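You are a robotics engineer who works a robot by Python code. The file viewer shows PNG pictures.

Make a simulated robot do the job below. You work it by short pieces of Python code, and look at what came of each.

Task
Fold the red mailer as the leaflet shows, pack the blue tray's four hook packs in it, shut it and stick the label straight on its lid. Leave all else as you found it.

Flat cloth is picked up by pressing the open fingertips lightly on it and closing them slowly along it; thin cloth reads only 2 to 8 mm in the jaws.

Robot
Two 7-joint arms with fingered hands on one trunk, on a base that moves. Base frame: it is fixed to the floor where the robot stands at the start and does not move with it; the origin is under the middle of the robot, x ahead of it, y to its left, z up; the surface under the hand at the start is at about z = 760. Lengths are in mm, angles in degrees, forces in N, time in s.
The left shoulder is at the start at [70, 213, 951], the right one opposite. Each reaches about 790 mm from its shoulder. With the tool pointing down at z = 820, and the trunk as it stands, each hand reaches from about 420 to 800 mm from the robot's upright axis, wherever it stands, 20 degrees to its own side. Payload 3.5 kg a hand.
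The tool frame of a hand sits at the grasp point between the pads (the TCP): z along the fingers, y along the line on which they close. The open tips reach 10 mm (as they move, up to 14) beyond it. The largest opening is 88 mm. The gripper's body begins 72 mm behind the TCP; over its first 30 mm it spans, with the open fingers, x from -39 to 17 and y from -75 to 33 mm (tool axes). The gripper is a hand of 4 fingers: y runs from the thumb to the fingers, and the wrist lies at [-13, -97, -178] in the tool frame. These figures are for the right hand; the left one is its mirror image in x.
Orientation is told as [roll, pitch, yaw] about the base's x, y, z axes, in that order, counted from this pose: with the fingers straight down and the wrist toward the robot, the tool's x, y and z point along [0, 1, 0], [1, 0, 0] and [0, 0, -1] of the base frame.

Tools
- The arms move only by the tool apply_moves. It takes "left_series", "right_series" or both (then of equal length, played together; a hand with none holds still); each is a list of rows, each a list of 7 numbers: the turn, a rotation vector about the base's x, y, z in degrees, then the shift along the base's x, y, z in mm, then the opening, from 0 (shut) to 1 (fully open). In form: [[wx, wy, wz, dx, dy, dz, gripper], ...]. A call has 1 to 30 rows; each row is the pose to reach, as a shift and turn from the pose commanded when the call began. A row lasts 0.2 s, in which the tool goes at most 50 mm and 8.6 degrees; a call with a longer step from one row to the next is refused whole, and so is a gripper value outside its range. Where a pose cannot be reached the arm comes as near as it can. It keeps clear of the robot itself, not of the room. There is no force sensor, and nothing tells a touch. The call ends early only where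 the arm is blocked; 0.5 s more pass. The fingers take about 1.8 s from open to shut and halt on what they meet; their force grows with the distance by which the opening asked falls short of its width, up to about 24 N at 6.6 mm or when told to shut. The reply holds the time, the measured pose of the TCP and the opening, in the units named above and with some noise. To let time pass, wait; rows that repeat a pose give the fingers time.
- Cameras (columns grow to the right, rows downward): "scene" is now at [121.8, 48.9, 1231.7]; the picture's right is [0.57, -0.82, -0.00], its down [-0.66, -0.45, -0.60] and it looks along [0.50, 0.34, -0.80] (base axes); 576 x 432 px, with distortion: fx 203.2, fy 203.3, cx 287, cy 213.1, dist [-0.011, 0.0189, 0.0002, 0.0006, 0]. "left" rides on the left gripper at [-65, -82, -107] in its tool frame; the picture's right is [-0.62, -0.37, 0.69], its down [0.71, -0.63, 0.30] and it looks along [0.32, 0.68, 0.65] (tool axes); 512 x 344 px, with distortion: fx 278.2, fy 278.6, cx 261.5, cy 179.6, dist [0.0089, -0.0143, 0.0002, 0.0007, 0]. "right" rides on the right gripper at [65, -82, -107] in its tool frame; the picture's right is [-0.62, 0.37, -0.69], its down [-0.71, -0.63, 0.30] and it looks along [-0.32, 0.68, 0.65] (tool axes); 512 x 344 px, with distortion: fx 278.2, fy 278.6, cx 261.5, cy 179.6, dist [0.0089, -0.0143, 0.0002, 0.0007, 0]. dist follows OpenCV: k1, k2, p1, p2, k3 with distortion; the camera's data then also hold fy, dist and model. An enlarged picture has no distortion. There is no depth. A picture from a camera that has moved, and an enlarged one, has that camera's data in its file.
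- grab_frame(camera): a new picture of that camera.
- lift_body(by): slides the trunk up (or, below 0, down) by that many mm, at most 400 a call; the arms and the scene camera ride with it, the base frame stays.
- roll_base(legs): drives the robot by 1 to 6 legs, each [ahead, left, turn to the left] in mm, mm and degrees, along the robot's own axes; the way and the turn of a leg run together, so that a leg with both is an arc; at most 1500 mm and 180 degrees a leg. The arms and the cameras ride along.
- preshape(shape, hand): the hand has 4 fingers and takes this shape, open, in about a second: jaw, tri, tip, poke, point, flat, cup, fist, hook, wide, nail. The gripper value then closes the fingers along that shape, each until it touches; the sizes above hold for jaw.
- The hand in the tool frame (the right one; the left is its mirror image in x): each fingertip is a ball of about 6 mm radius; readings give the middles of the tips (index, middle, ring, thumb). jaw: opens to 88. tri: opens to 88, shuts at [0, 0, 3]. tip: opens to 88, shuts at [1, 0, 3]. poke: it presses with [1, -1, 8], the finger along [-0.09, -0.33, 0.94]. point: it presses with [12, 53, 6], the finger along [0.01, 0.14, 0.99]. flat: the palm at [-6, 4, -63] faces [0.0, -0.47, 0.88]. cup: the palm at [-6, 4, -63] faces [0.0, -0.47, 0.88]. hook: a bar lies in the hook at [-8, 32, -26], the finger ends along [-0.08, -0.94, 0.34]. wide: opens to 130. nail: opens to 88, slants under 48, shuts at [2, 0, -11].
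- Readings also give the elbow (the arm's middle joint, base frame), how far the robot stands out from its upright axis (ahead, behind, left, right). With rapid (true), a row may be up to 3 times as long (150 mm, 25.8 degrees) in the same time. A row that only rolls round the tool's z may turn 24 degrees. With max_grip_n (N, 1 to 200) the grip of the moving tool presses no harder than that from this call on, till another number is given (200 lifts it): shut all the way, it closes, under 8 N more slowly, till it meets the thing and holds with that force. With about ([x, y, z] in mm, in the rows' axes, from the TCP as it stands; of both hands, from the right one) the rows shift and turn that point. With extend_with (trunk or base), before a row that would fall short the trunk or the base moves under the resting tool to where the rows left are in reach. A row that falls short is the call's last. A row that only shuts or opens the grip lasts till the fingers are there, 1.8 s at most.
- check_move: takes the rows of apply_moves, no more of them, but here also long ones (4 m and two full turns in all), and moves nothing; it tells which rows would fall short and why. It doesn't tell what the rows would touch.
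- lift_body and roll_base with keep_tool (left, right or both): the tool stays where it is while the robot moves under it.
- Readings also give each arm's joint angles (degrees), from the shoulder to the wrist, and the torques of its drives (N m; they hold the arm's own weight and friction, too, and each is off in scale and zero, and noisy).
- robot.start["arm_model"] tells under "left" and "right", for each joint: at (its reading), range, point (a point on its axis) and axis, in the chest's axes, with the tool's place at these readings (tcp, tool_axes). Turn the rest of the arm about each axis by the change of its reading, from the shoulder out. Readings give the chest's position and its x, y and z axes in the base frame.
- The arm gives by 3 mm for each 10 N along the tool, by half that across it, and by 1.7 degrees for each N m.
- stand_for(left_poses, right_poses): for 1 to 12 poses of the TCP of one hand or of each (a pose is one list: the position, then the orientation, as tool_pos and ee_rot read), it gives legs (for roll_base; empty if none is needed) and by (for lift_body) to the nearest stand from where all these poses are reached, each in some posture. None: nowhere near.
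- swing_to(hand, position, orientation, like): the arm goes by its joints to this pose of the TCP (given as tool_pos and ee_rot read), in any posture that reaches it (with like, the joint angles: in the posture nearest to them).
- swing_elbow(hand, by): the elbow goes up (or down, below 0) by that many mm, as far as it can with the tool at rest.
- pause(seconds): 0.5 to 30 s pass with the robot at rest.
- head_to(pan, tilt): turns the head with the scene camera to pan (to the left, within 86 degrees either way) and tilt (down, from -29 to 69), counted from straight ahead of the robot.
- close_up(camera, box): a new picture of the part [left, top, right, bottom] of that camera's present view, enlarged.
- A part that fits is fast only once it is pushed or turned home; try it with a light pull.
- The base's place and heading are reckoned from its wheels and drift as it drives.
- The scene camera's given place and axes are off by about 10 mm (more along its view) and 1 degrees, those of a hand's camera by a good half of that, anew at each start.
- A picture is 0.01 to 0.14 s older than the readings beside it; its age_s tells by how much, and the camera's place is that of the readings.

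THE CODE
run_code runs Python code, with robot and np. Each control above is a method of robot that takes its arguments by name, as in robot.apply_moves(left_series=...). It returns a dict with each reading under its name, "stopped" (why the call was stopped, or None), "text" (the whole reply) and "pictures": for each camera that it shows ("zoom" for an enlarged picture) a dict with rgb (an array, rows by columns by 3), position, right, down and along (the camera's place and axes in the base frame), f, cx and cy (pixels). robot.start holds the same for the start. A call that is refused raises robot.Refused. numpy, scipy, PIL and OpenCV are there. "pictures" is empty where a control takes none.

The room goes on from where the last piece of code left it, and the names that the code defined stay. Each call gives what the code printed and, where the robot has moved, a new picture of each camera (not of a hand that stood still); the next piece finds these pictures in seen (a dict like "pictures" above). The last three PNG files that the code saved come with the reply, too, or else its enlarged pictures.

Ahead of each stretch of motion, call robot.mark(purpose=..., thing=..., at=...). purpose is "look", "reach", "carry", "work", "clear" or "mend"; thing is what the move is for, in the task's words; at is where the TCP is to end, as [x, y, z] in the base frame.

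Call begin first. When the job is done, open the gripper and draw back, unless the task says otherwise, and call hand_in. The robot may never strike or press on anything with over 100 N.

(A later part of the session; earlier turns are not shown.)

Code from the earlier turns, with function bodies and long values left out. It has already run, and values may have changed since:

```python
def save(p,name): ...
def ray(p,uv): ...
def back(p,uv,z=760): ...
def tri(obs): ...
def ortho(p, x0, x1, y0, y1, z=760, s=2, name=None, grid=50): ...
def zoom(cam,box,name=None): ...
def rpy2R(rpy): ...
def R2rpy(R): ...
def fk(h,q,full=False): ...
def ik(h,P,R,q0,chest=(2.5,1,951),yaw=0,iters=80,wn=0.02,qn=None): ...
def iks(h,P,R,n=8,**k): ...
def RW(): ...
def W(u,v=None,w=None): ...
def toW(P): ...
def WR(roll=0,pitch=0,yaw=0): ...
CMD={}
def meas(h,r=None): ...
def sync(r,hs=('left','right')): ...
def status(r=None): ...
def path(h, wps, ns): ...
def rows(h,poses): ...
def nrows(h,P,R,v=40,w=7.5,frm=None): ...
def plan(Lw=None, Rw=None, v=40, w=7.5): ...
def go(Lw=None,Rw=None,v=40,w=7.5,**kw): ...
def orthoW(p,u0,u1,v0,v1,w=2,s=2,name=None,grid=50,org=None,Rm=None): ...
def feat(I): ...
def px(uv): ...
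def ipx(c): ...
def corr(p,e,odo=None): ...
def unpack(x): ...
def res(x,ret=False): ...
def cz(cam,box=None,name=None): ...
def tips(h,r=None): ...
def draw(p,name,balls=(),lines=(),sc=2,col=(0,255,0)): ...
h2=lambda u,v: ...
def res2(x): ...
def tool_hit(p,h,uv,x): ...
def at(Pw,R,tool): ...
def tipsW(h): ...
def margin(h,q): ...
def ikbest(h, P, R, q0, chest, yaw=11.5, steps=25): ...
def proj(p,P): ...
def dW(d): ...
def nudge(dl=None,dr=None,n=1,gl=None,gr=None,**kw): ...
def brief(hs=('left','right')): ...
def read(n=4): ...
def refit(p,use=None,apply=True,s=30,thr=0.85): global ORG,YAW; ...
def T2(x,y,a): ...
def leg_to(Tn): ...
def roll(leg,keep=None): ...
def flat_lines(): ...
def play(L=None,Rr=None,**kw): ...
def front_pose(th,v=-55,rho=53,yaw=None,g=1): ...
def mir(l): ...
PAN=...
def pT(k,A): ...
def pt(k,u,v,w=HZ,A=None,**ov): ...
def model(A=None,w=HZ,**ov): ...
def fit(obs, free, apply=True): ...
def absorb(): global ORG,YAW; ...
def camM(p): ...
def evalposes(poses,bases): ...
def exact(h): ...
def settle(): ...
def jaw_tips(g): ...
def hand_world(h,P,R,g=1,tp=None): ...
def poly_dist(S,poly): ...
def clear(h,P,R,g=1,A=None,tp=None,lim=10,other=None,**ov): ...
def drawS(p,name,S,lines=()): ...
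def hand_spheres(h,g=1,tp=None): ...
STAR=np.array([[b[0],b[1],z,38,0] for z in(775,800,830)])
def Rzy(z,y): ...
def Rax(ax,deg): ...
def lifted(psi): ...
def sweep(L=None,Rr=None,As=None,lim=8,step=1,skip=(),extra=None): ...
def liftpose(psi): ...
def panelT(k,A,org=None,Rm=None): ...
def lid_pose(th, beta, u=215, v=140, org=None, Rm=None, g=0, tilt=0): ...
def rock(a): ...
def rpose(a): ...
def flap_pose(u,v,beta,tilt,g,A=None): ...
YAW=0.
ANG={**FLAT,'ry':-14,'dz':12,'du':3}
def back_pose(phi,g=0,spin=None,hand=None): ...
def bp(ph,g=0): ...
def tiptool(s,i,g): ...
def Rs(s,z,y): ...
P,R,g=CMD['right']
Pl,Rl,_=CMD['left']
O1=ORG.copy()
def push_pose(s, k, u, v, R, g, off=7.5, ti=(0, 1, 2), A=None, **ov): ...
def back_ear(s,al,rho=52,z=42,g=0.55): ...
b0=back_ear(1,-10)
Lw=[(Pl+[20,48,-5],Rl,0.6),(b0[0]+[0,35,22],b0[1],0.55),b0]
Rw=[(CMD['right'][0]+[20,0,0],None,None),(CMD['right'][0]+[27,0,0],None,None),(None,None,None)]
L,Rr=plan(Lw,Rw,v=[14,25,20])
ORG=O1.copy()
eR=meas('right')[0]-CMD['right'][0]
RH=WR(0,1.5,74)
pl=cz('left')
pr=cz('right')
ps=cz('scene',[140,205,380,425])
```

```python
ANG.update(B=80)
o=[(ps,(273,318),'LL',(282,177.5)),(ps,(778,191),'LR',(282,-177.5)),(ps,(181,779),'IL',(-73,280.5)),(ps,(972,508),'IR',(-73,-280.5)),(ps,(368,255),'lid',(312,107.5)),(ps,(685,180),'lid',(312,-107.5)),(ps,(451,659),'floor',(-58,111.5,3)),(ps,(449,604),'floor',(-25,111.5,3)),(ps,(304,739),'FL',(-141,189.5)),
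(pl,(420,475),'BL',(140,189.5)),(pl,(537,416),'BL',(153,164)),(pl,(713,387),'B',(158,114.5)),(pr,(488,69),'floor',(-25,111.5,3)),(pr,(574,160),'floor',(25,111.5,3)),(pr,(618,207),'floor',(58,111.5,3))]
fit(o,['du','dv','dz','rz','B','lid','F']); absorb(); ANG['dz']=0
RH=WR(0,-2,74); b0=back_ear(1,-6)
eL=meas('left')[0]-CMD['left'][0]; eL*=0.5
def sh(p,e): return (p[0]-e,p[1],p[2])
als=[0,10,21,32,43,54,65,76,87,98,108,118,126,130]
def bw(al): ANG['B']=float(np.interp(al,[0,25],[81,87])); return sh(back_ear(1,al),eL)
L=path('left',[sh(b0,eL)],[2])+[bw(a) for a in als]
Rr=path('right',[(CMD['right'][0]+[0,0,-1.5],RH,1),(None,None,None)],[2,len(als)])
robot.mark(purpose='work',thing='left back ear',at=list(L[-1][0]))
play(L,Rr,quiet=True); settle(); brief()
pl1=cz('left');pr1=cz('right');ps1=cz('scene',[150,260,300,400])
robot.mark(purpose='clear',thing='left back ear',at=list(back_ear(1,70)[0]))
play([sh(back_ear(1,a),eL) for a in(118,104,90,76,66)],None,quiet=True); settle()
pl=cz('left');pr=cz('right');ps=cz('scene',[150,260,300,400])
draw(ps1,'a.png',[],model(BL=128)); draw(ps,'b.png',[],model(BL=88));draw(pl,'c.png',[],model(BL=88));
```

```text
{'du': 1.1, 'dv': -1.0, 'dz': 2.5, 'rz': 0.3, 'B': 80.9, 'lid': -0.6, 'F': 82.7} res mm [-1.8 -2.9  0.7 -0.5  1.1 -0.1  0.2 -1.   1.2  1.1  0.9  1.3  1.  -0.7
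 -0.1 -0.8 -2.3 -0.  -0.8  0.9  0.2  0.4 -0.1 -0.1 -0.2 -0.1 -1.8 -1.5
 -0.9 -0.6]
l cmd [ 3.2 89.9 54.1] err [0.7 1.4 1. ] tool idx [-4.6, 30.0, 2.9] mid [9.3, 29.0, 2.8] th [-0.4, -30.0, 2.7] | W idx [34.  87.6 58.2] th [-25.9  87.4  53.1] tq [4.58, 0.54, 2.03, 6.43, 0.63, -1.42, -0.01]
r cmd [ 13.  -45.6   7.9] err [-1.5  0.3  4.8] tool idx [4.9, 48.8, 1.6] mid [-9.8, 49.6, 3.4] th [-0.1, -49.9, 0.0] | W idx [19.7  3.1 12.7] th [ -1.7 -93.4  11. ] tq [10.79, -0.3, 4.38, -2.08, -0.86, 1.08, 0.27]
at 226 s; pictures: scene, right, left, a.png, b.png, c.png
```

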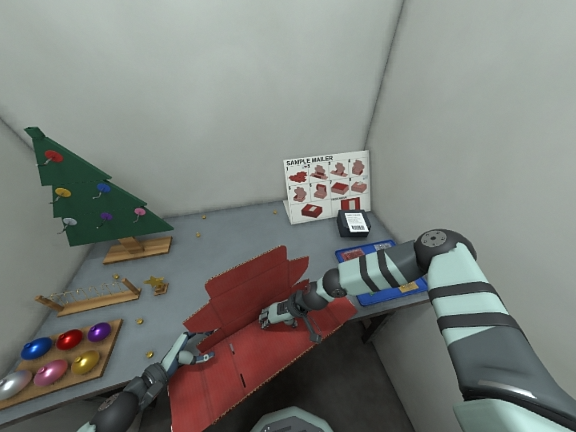

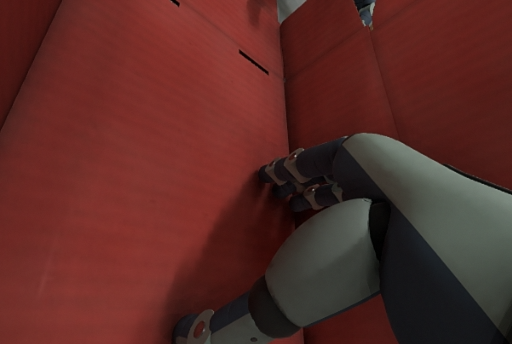

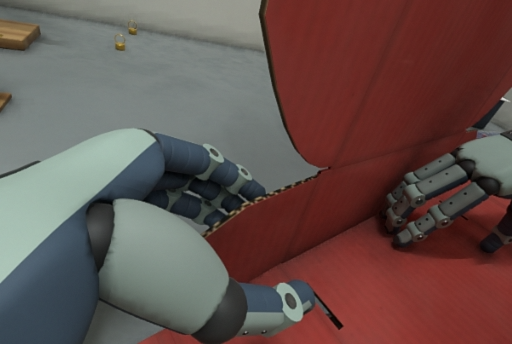

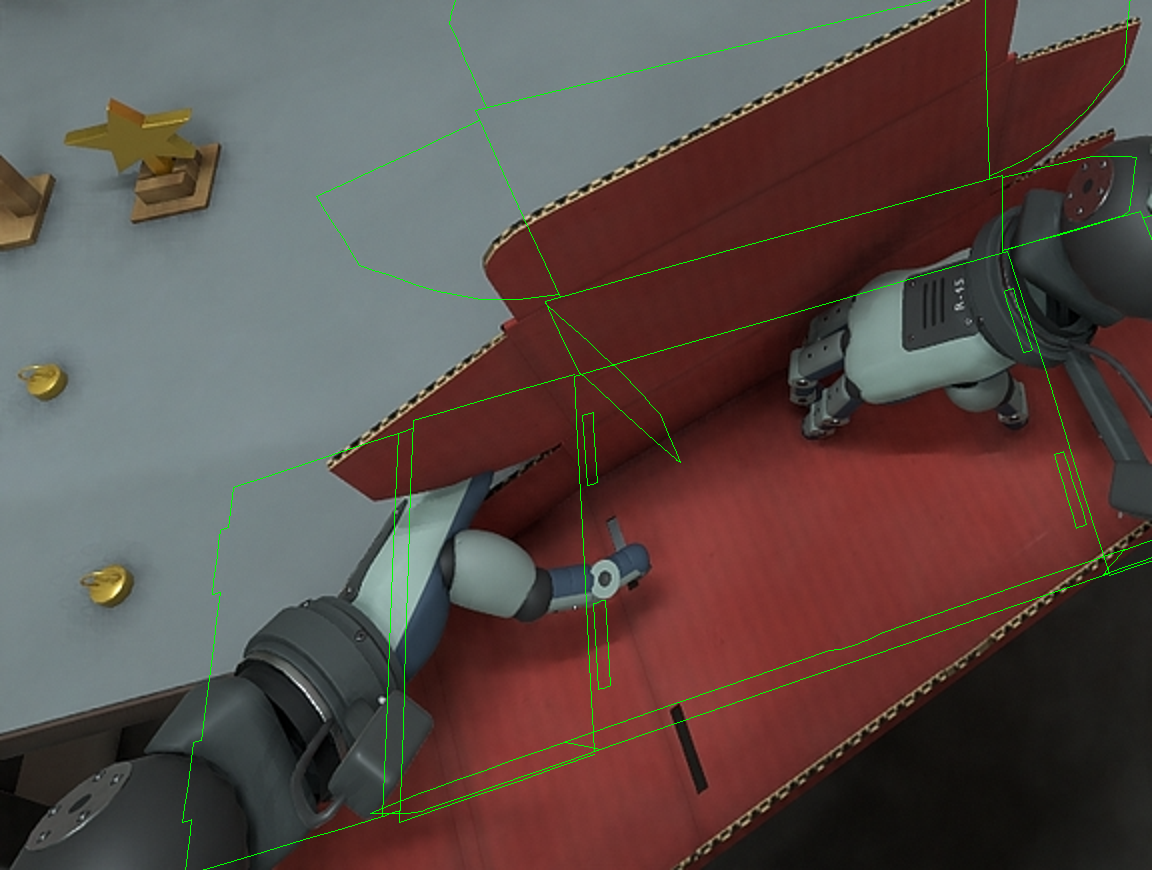

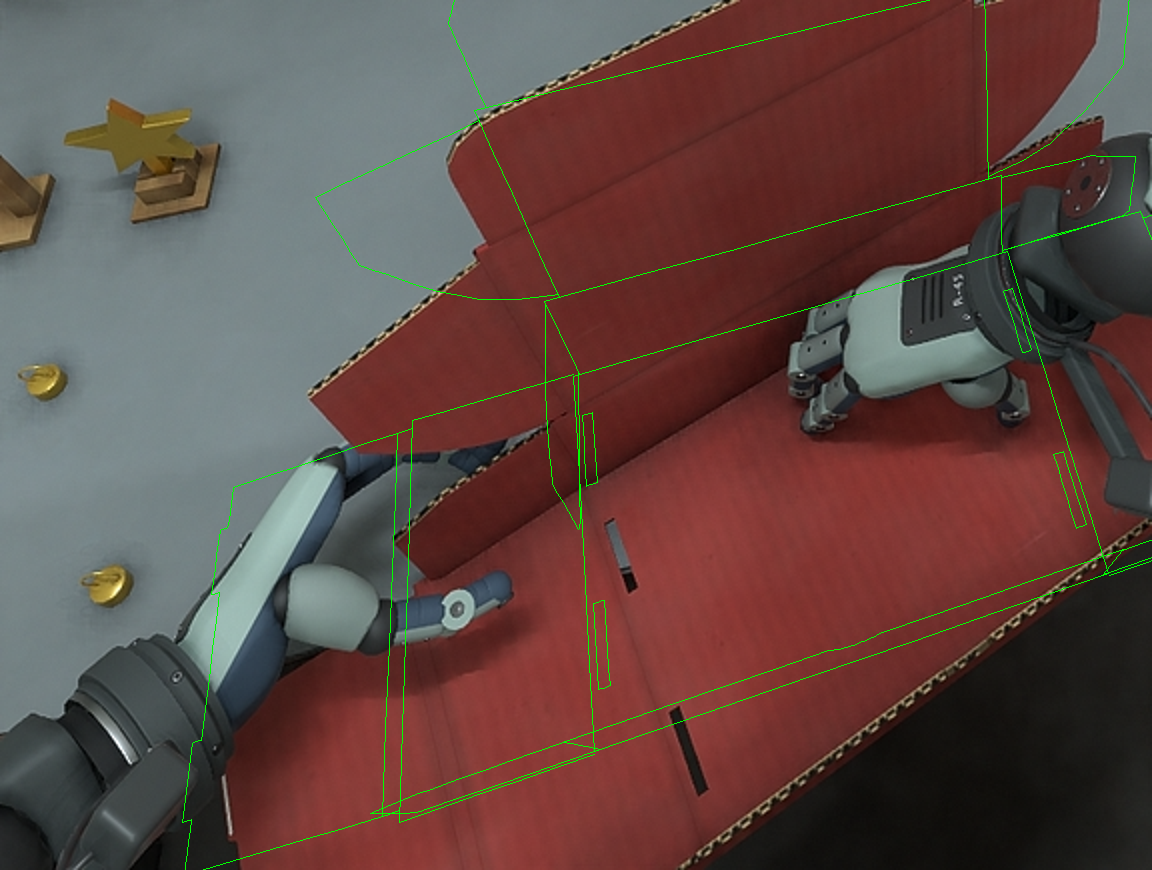

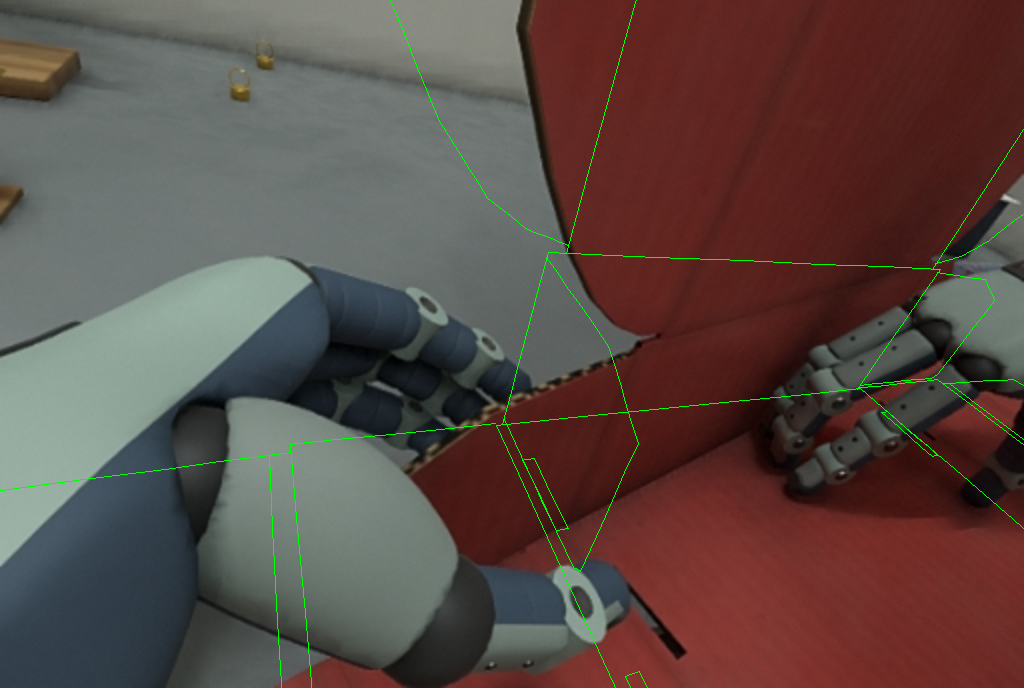

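```python
print(ANG); print(ORG,YAW); print(PAN)
status()
ps=cz('scene',[130,205,380,425],'s.png')
```

```text
{'F': 82.68617769687886, 'B': 87.0, 'FL': 0.0, 'FR': 0.0, 'BL': 0.0, 'BR': 0.0, 'lid': -0.5563044936901009, 'LL': 0, 'LR': 0.0, 'T': 0.0, 'SL': 0, 'PL': 0.0, 'IL': 0.0, 'SR': 0, 'PR': 0.0, 'IR': 0.0, 'du': 0.0, 'dv': 0.0, 'dz': 0, 'rx': 0, 'ry': 0, 'rz': 0.0}
[279.83886376 244.0499563  759.5       ] 2.6405527484434894
{'floor': (None, None, None, [(-79, -117.5), (-79, 117.5), (79, 117.5), (79, -117.5), (-79, -117.5)]), 'F': ('floor', (-79, 0), (0, 1), [(-79, 114.5), (-158, 114.5), (-158, 11), (-150, 7), (-147, 0), (-150, -7), (-158, -11), (-158, -114.5), (-79, -114.5)]), 'B': ('floor', (79, 0), (0, -1), [(79, 114.5), (158, 114.5), (158, -114.5), (79, -114.5)]), 'FL': ('F', (0, 114.5), (1, 0), [(-82, 114.5), (-82, 186), (-85, 189.5), (-141, 189.5), (-153, 164), (-156, 114.5)]), 'FR': ('F', (0, -114.5), (-1, 0), [(-82, -114.5), (-82, -186), (-85, -189.5), (-141, -189.5), (-153, -164), (-156, -114.5)]), 'BL': ('B', (0, 114.5), (1, 0), [(82, 114.5), (82, 186), (85, 189.5), (140, 189.5), (153, 164), (156, 114.5)]), 'BR': ('B', (0, -114.5), (-1, 0), [(82, -114.5), (82, -186), (85, -189.5), (140, -189.5), (153, -164), (156, -114.5)]), 'lid': ('B', (158, 0), (0, -1), [(158, 107.5), (312, 107.5), (312, -107.5), (158, -107.5)]), 'LL': ('lid', (0, 107.5), (1, 0), [(161, 107.5), (166, 125), (175, 140), (195, 158), (227, 177.5), (282, 177.5), (305, 107.5)]), 'LR': ('lid', (0, -107.5), (-1, 0), [(161, -107.5), (166, -125), (175, -140), (195, -158), (227, -177.5), (282, -177.5), (305, -107.5)]), 'T': ('lid', (312, 0), (0, -1), [(312, 103), (367, 103), (380, 97), (385, 85), (385, -85), (380, -97), (367, -103), (312, -103)]), 'SL': ('floor', (0, 117.5), (1, 0), [(-80, 117.5), (-80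, 197), (80, 197), (80, 117.5)]), 'PL': ('SL', (0, 197), (1, 0), [(-76, 197), (-76, 204), (76, 204), (76, 197)]), 'IL': ('PL', (0, 204), (1, 0), [(-76, 204), (-73, 280.5), (-55, 280.5), (-55, 284), (-28, 284), (-28, 280.5), (28, 280.5), (28, 284), (55, 284), (55, 280.5), (73, 280.5), (76, 204)]), 'SR': ('floor', (0, -117.5), (-1, 0), [(-80, -117.5), (-80, -197), (80, -197), (80, -117.5)]), 'PR': ('SR', (0, -197), (-1, 0), [(-76, -197), (-76, -204), (76, -204), (76, -197)]), 'IR': ('PR', (0, -204), (-1, 0), [(-76, -204), (-73, -280.5), (-55, -280.5), (-55, -284), (-28, -284), (-28, -280.5), (28, -280.5), (28, -284), (55, -284), (55, -280.5), (73, -280.5), (76, -204)])}
t 222.2 stopped None chest [-105.5, 252.0, 1161.8]
left W [  9.3 147.2  56.6] rpy [-62.9  -0.7   1.1] err [-0.7 -1.8  2.2] [-0.2 -0.1  0. ] w 46.8 jaw 
   q [53.0, 70.8, 63.2, 116.7, -31.3, 0.7, -54.8] tq [6.24, 4.54, 3.74, 3.16, -1.12, -0.29, -0.02] 
   tips [[-4.7, 28.9, 2.8], [10.3, 30.3, 2.7], [22.7, 30.2, 0.2], [-0.4, -30.0, 2.7]] elb [62.8, 731.2, 1077.0]
right W [ 12.6 -45.5  11. ] rpy [-0.2 -1.8 73.8] err [-0.4  0.1  3.1] [-0.2 -0.2 -0.2] w 78.4 jaw 
   q [90.8, 32.8, 48.6, 108.0, 11.5, 4.4, -102.6] tq [9.92, -0.72, 3.07, -0.91, -0.1, 0.51, 0.06] 
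   tips [[4.9, 48.8, 1.6], [-9.0, 50.3, 2.6], [-24.4, 49.1, 0.4], [2.3, -49.3, -0.4]] elb [216.2, -110.3, 1144.0]
at 228 s; pictures: s.png
```

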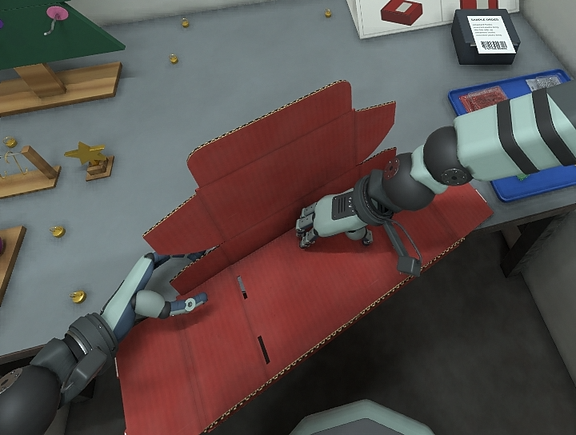

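```python
ps=cz('scene',[150,260,300,400]); draw(ps,'a.png')
ps2=cz('scene',[230,225,380,365]); draw(ps2,'b.png')
pl=cz('left'); draw(pl,'c.png')
```

```text
at 232 s; pictures: a.png, b.png, c.png
```

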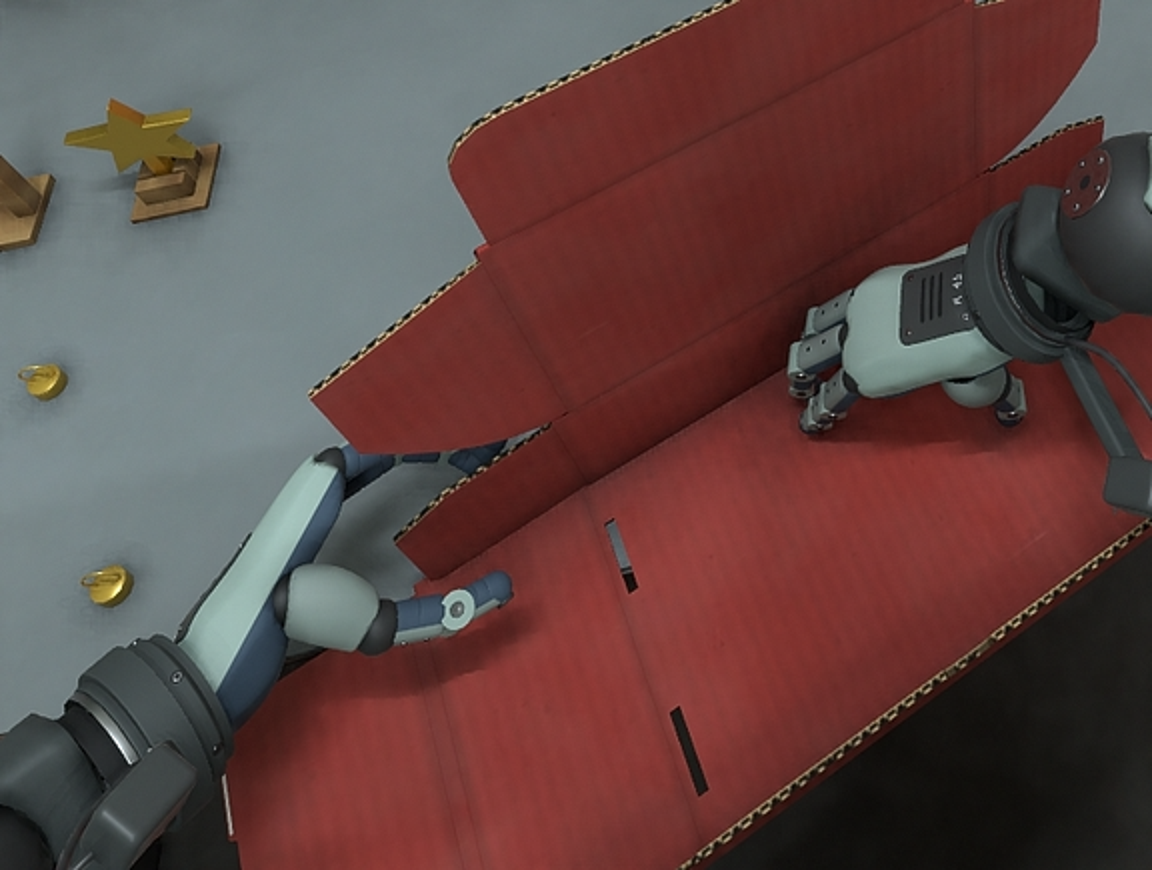

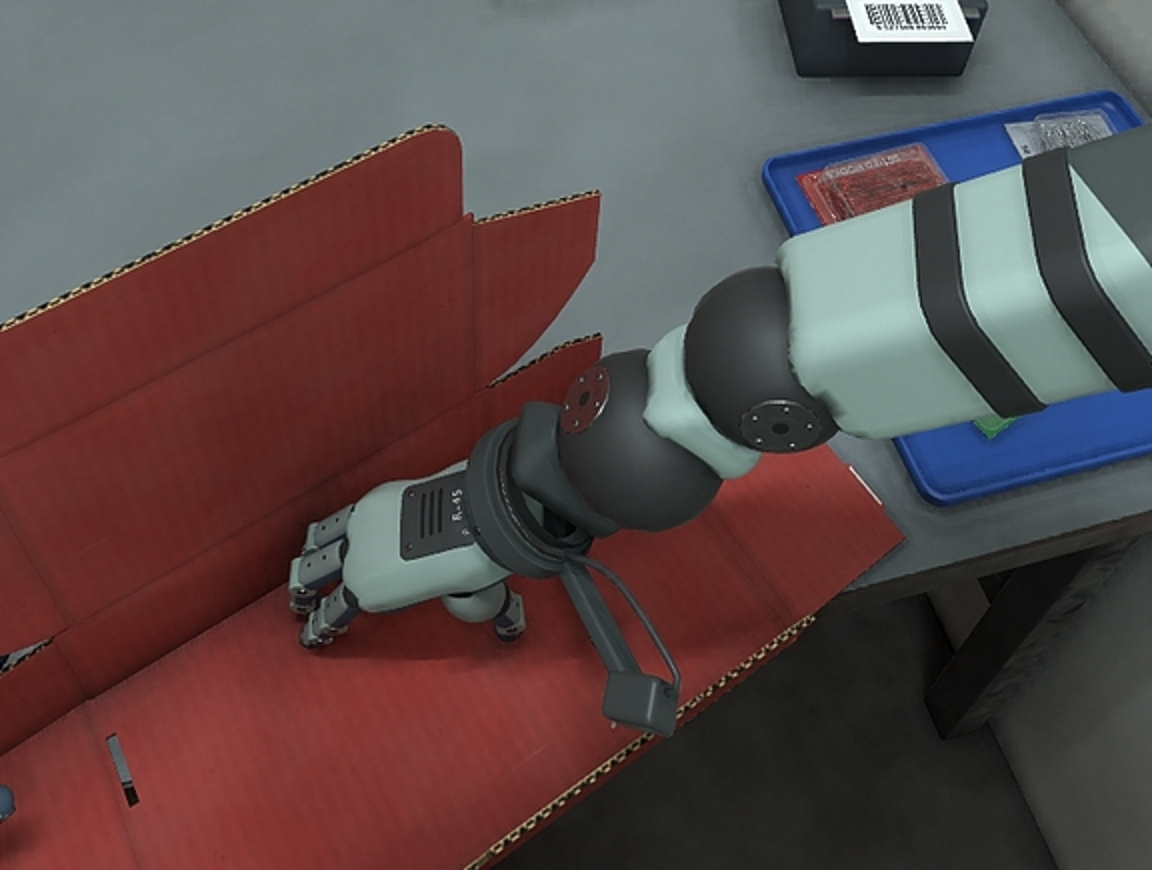

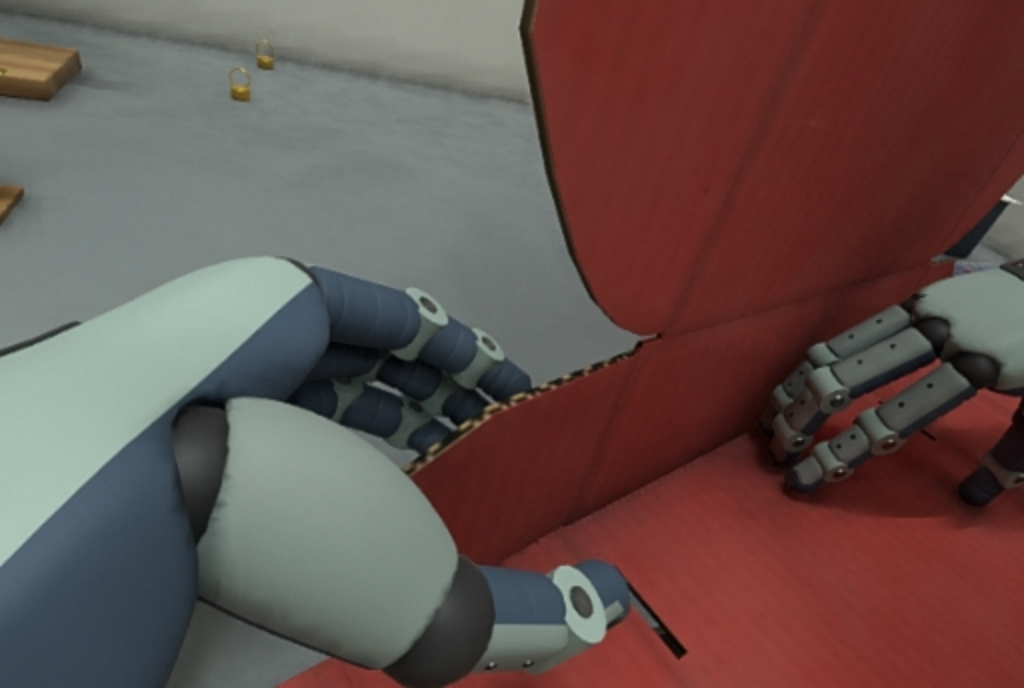

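```python
obs=[(ps,(610,521),'floor',(58,111.5)),(ps,(632,590),'floor',(25,111.5)),(ps,(675,708),'floor',(-25,111.5)),(ps,(703,793),'floor',(-58,111.5)),
(ps,(309,396),'LL',(282,177.5)),(ps,(478,248),'lid',(312,107.5)),(ps,(396,541),'BL',(140,189.5)),
(ps2,(598,191),'LR',(282,-177.5)),(ps2,(470,213),'lid',(312,-107.5)),(ps2,(601,335),'BR',(140,-189.5)),(ps2,(904,540),'IR',(-73,-280.5)),(ps2,(881,502),'IR',(-28,-284)),(ps2,(813,617),'FR',(-141,-189.5))]
ANG['du']=-15; ANG['rz']=17
obs[11]=(ps2,(881,502),'IR',(-55,-284))
fit(obs,['du','dv','rz','B','lid','BL','F'])
print(ANG)
draw(ps,'a.png',lines=model()); draw(ps2,'b.png',lines=model())
```

```text
{'du': -19.6, 'dv': -18.6, 'rz': 15.3, 'B': 89.0, 'lid': 0.2, 'BL': 2.1, 'F': 81.4} res mm [ 0.5  0.3  1.9  0.7  0.4 -0.5  1.1 -1.1 -1.2 -2.4 -0.5  2.3 -0.3  0.1
 -0.2 -1.2  0.4  1.2  0.   1.2 -2.2 -1.1 -0.2  2.4  0.1 -0. ]
{'F': 81.41433230397817, 'B': 89.00584007935022, 'FL': 0.0, 'FR': 0.0, 'BL': 2.081106292190447, 'BR': 0.0, 'lid': 0.16695314768585248, 'LL': 0, 'LR': 0.0, 'T': 0.0, 'SL': 0, 'PL': 0.0, 'IL': 0.0, 'SR': 0, 'PR': 0.0, 'IR': 0.0, 'du': -19.6298805029051, 'dv': -18.559583170245308, 'dz': 0, 'rx': 0, 'ry': 0, 'rz': 15.278886857199016}
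at 232 s; pictures: a.png, b.png
```

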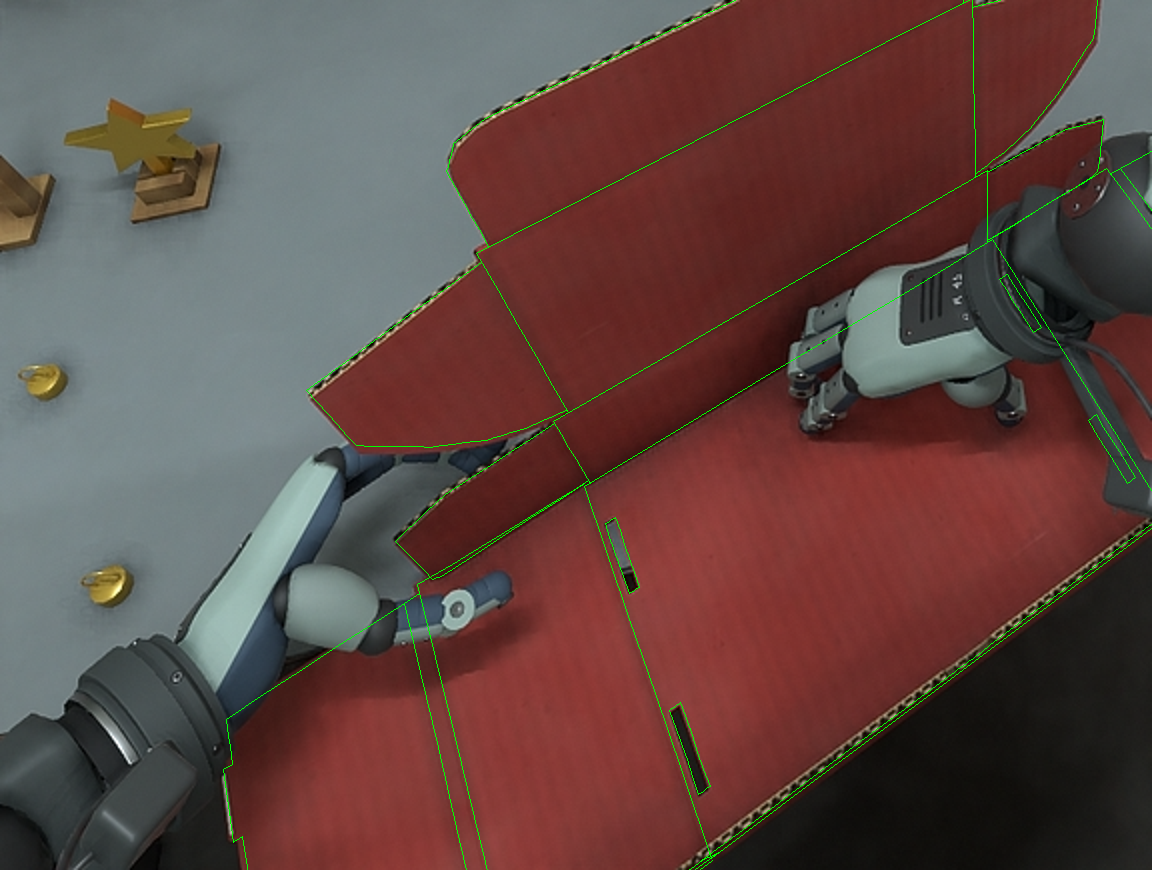

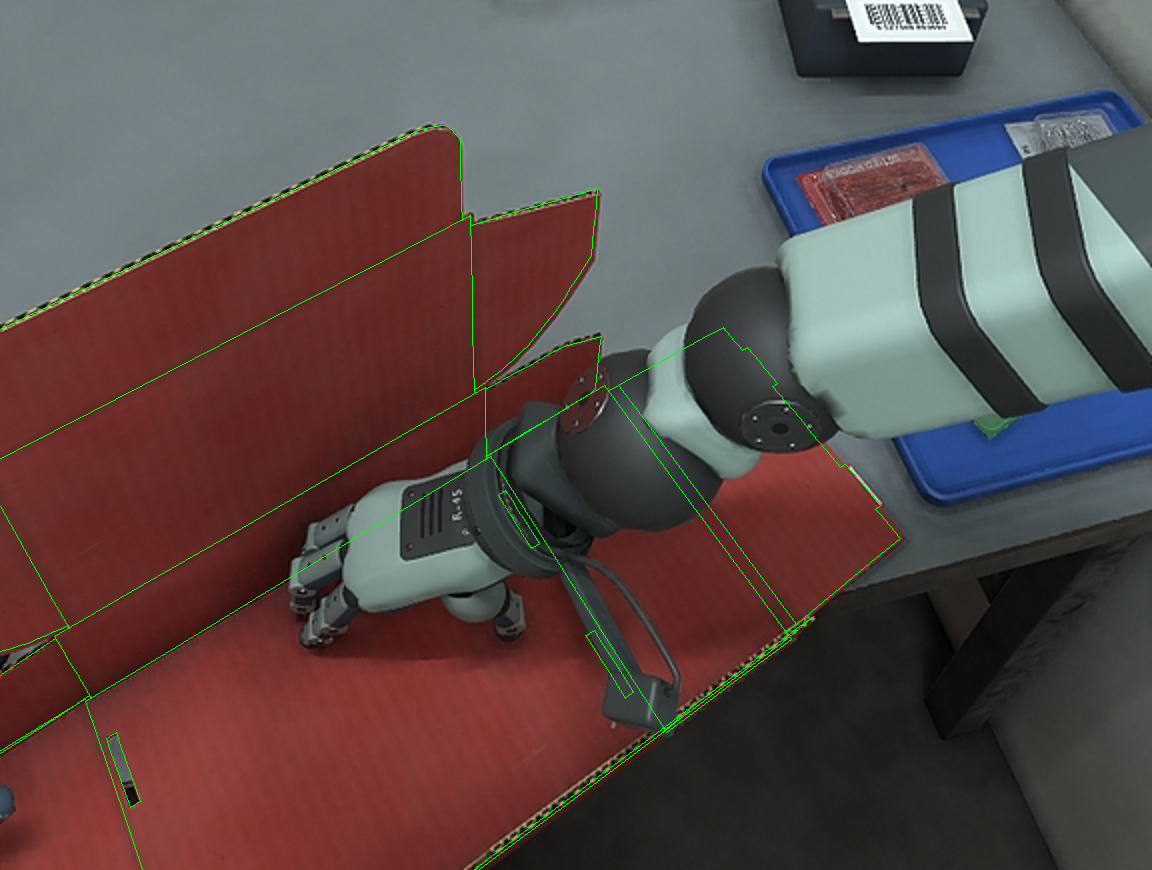

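```python
absorb(); print(ORG,YAW)
print('L',tipsW('left')); print('R',tipsW('right'))
def rel(h,P=None,R=None):
    if P is None: P,R=CMD[h][0],CMD[h][1]
    return np.round(toW(P),1), np.round(R2rpy(RW().T@R),1)
print(rel('left'),CMD['left'][2],rel('right'),CMD['right'][2])
for al in [0,20,40,66,90,110,125]:
    o=back_ear(1,al); print(al,rel('left',o[0],o[1]),o[2:])
print(clear('left',*CMD['left'])); print(clear('right',*CMD['right']))
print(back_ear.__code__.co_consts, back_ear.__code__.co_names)
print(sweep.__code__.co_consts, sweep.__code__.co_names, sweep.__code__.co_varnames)
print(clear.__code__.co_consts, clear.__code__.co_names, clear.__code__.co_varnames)
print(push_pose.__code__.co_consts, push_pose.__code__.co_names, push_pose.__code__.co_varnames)
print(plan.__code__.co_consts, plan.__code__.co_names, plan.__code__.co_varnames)
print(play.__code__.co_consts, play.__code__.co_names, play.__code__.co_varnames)
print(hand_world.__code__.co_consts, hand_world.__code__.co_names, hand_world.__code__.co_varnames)
```

```text
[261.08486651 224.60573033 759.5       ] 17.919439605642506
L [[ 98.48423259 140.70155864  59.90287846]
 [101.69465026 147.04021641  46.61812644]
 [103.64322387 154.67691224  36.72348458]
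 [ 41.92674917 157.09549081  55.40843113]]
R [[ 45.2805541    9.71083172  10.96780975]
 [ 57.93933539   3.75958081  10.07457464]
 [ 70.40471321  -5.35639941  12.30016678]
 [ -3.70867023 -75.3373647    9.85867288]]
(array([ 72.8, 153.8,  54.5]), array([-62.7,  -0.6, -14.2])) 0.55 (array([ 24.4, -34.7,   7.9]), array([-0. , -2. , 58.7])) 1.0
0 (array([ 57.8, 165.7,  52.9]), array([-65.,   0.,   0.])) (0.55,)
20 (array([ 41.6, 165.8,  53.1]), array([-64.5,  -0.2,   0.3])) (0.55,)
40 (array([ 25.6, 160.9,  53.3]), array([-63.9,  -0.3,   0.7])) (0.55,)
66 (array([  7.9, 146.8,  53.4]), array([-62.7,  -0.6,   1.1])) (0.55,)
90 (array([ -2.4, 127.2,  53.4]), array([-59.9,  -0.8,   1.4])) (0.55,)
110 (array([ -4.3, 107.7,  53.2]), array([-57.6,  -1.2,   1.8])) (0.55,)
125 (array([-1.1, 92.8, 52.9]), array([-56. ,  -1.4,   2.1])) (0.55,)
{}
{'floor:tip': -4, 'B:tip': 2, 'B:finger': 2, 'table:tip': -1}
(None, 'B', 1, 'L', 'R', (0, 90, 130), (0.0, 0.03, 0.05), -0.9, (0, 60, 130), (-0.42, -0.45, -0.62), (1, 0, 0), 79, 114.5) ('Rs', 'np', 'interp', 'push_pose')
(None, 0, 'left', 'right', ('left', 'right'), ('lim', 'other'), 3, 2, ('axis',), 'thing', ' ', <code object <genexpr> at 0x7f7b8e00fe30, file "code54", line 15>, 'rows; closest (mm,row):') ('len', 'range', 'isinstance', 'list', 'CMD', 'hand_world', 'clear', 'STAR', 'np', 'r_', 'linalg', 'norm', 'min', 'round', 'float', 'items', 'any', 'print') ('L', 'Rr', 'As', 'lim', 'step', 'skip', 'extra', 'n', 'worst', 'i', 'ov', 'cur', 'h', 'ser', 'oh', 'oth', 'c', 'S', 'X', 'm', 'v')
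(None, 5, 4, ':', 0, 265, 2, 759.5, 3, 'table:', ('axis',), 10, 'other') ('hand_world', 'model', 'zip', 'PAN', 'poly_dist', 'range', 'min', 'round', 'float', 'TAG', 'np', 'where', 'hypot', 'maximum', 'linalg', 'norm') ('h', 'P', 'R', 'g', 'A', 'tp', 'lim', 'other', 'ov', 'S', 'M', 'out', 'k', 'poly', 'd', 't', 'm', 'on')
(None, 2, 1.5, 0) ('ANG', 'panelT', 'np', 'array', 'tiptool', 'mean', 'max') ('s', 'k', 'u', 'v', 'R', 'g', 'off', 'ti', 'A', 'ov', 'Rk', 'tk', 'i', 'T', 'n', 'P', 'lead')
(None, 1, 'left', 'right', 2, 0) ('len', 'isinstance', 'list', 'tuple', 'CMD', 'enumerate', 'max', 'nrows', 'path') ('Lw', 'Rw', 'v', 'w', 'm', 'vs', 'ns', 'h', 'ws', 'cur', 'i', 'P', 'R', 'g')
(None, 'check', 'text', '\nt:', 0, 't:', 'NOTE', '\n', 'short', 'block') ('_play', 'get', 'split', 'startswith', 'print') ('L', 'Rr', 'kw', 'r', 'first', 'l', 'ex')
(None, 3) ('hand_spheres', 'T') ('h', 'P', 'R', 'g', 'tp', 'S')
at 232 s; pictures: none, as the robot has not moved
```

```python
def inbox(p,org,yaw):
    return np.array(org)+Rax(np.array([0,0,1.]),yaw)@np.array(p,float)
o0,y0=ORG.copy(),YAW; o1,y1=np.array([308,243,759.5]),0.0
RL=CMD['left'][1].copy(); RLe=rpy2R([-65,0,0]) if True else None
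print(R2rpy(RLe),R2rpy(RL))
from scipy.spatial.transform import Rotation as Rot, Slerp
def slerp(A,B,t): return Slerp([0,1],Rot.from_matrix([A,B]))(t).as_matrix()
Lw=[];Rw=[]
n0=4
for i in range(1,n0+1):
    t=i/n0
    Lw.append((inbox([72.8+6.2*t,153.8,54.5],o0,y0),RL,0.55-0.47*t))
    Rw.append((inbox([24.4+1*t,-34.7,7.9+6.6*min(1,2*t)],o0,y0),rpy2R([0,-2,58.7+y0]),1))
n=8
for i in range(1,n+1):
    t=i/n; t=t*t*(3-2*t)*0.5+0.5*t
    o=o0+(o1-o0)*t; y=y0+(y1-y0)*t
    Lw.append((inbox([79,153.8,54.5],o,y),slerp(RL,RLe,t),0.08))
    Rw.append((inbox([25.4+0.6*t,-34.7+32*t,14.5],o,y),rpy2R([0,-2+0.6*t,58.7+y+4*t]),1))
L,Rr=plan(Lw,Rw); print(len(L),len(Rr))
robot.mark(purpose='mend',thing='red mailer blank',at=[float(x) for x in Lw[-1][0]])
r=play(L,Rr)
ORG=o1.copy(); YAW=y1
ps=cz('scene',[150,230,350,400]); draw(ps,'a.png',lines=model())
pl=cz('left'); draw(pl,'b.png',lines=model())
```

```text
[-65.   0.   0.] [-62.70315541  -0.57072724   3.74631036]
12 12
t 235.8 stopped None chest [-102.9, 252.3, 1160.2]
left W [171.7 124.   54. ] rpy [-64.9   0.  -17.6] err [-1.1 -1.1 -0.5] [ 0.1 -0.   0.3] w 8.0 jaw 
   q [60.3, 60.5, 69.4, 95.6, -20.9, -10.3, -39.5] tq [9.68, 3.92, 4.84, 1.51, -1.27, -0.24, 0.0] 
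   tips [[-4.4, 9.3, 3.2], [8.6, 9.5, 3.3], [22.3, 9.1, 0.0], [-0.1, -8.3, 2.9]] elb [115.2, 702.0, 1069.2]
right W [73.5 -8.  13.3] rpy [ 0.1 -1.5 44.7] err [-0.7 -0.5 -1.2] [ 0.1 -0.  -0.1] w 82.7 jaw 
   q [88.7, 25.2, 53.9, 102.7, 15.2, 13.8, -86.8] tq [12.51, 0.18, 5.44, -0.14, -0.9, -0.04, 0.03] 
   tips [[4.9, 48.8, 1.6], [-9.0, 50.3, 2.6], [-22.9, 51.6, -0.2], [-0.5, -49.8, 0.9]] elb [234.5, -73.8, 1136.7]
at 236 s; pictures: scene, right, left, a.png, b.png
```

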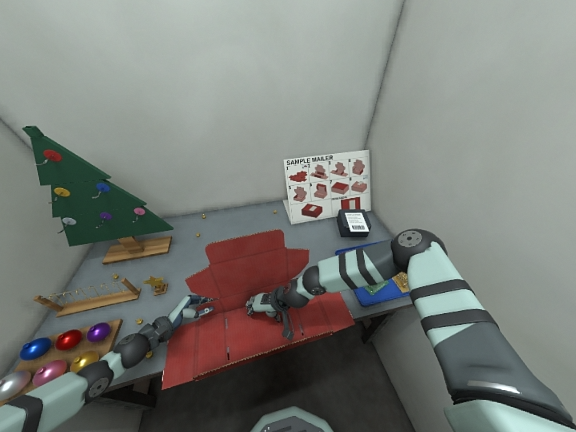

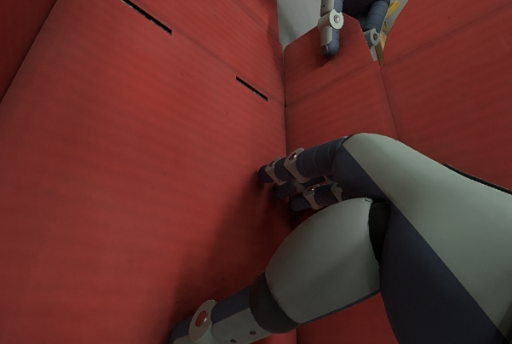

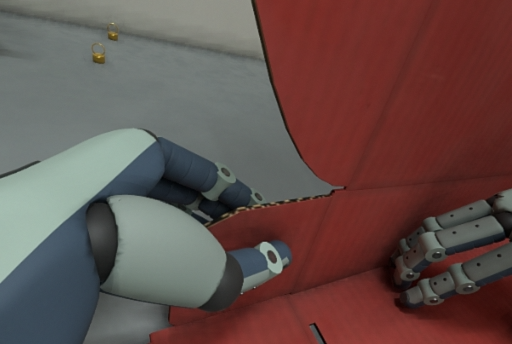

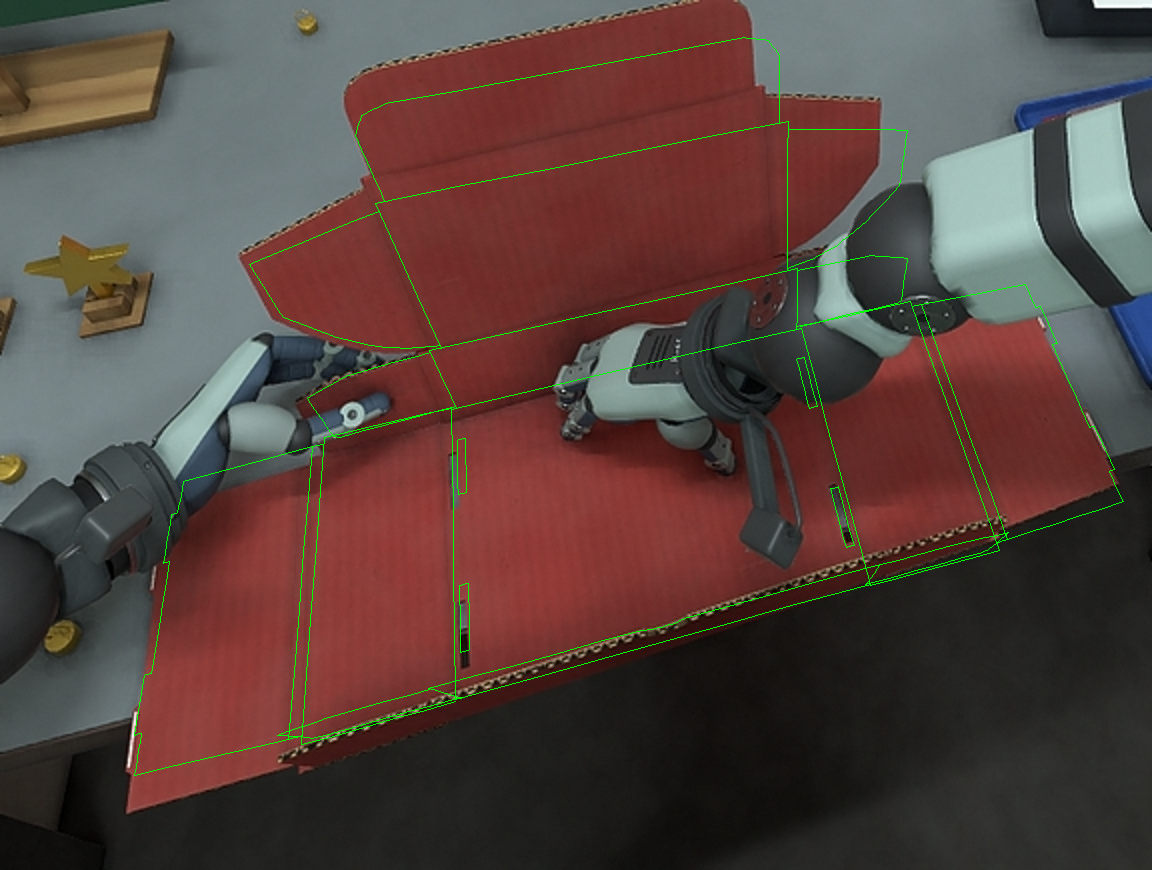

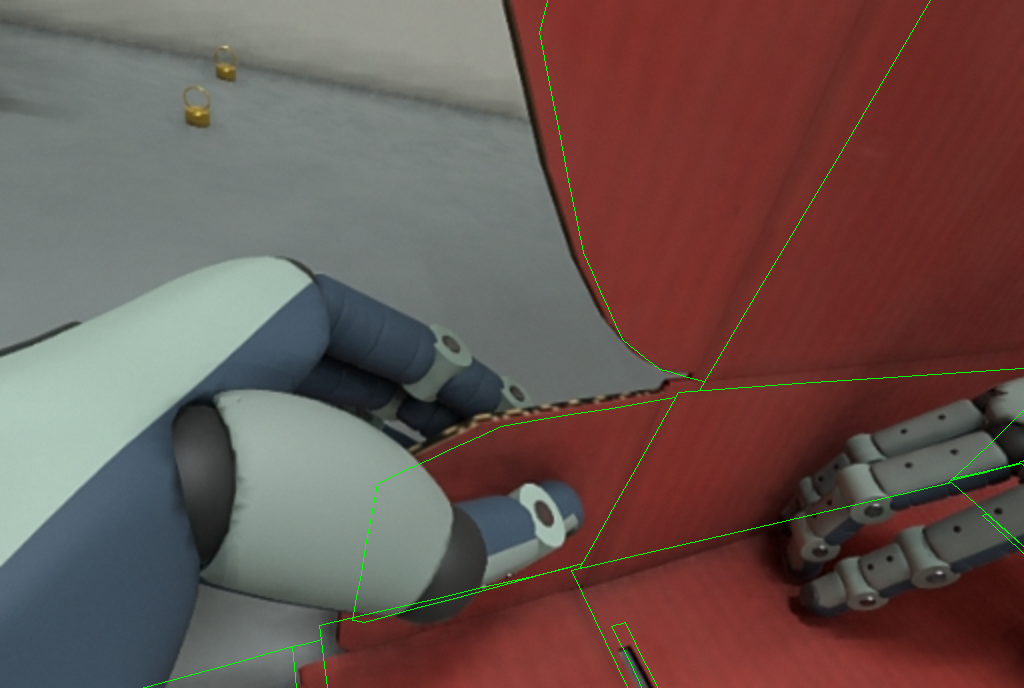

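```python
obs=[(ps,(453,453),'floor',(58,111.5)),(ps,(455,508),'floor',(25,111.5)),(ps,(464,600),'floor',(-25,111.5)),(ps,(465,667),'floor',(-58,111.5)),
(ps,(240,255),'LL',(282,177.5)),(ps,(881,99),'LR',(282,-177.5)),(ps,(763,87),'lid',(312,-107.5)),(ps,(363,180),'lid',(312,107.5)),(ps,(127,812),'IL',(-73,280.5)),(ps,(1118,484),'IR',(-73,-280.5)),(ps,(280,757),'FL',(-141,189.5)),(ps,(1005,517),'FR',(-141,-189.5)),(ps,(852,545),'floor',(-58,-111.5))]
ANG['BL']=0
fit(obs,['du','dv','rz','B','lid','F']); absorb(); print(ORG,YAW)
print('L',tipsW('left')); print('R',tipsW('right'))
print(rel('left'),rel('right'))
print(clear('right',*CMD['right']))
for al in [0,20,40,66,90,110,125]:
    o=back_ear(1,al); print(al,clear('left',*o,BL=al,other=None))
print(np.array(hand_world('right',*CMD['right'])).shape)
```

```text
{'du': -2.7, 'dv': 2.6, 'rz': 2.5, 'B': 90.9, 'lid': -12.3, 'F': 83.3} res mm [ 0.6  1.1  1.5  1.  -1.1  0.6  1.   0.3 -0.6 -1.  -0.1  1.  -0.   0.5
  0.5 -0.2  2.7 -0.4 -1.4  0.6 -0.9  0.  -0.2  0.  -2.4 -1.3]
[305.30529552 245.61471389 759.5       ] 2.5325341385023568
L [[ 96.64145567 140.93713878  56.62706456]
 [ 97.05259832 146.34926628  44.81225023]
 [ 96.99570426 155.15807799  33.80581578]
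 [ 79.13645435 143.71688792  52.86037855]]
R [[ 48.01523871  37.5040738   12.98653497]
 [ 60.82122825  31.89184502  12.00189284]
 [ 73.48356894  26.01683957  14.81070737]
 [  3.50442396 -50.62550459  11.09582539]]
(array([ 88.3, 147.4,  54.5]), array([-65. ,   0. ,  -2.5])) (array([28.4, -6.6, 14.5]), array([ 0. , -1.4, 60.2]))
{'floor:tip': 3, 'B:tip': -3, 'B:finger': -3, 'B:palm': 5, 'lid:finger': 4, 'lid:palm': 5, 'table:tip': 6}
0 {'BL:tip': 0, 'BL:finger': 5}
20 {'BL:tip': 0}
40 {'BL:tip': 0}
66 {'BL:tip': 0}
90 {'BL:tip': 0}
110 {'BL:tip': 0}
125 {'BL:tip': 0}
(81, 5)
at 236 s; pictures: none, as the robot has not moved
```

```python
obs2=obs+[(pl,(668,380),'B',(158,114.5)),(ps,(427,351),'B',(158,114.5)),(ps,(298,401),'BL',(140,189.5)),(pl,(628,648),'floor',(58,111.5))]
fit(obs2,['du','dv','rz','B','lid','F','BL']); absorb(); print(ORG,YAW)
draw(ps,'a.png',lines=model());draw(pl,'b.png',lines=model())
print(clear('right',*CMD['right']))
```

```text
{'du': -0.1, 'dv': -0.6, 'rz': -0.1, 'B': 82.5, 'lid': 1.3, 'F': 83.3, 'BL': -1.0} res mm [ 1.4  0.9  2.2  0.8 -0.4  0.4  1.7  0.1 -0.1 -2.4  0.6 -0.   1.3  1.2
  0.9  0.6  3.5 -1.  -0.6  0.9 -0.1 -0.3  0.5  0.2 -1.7 -1.2 -2.7  3.1
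 -4.9  0.4 -0.  -0.  -3.7  2.4]
[305.2043814  245.00263902 759.5       ] 2.4750792502172883
{'floor:tip': 3, 'B:tip': 0, 'B:finger': 3, 'table:tip': 6}
at 236 s; pictures: a.png, b.png
```

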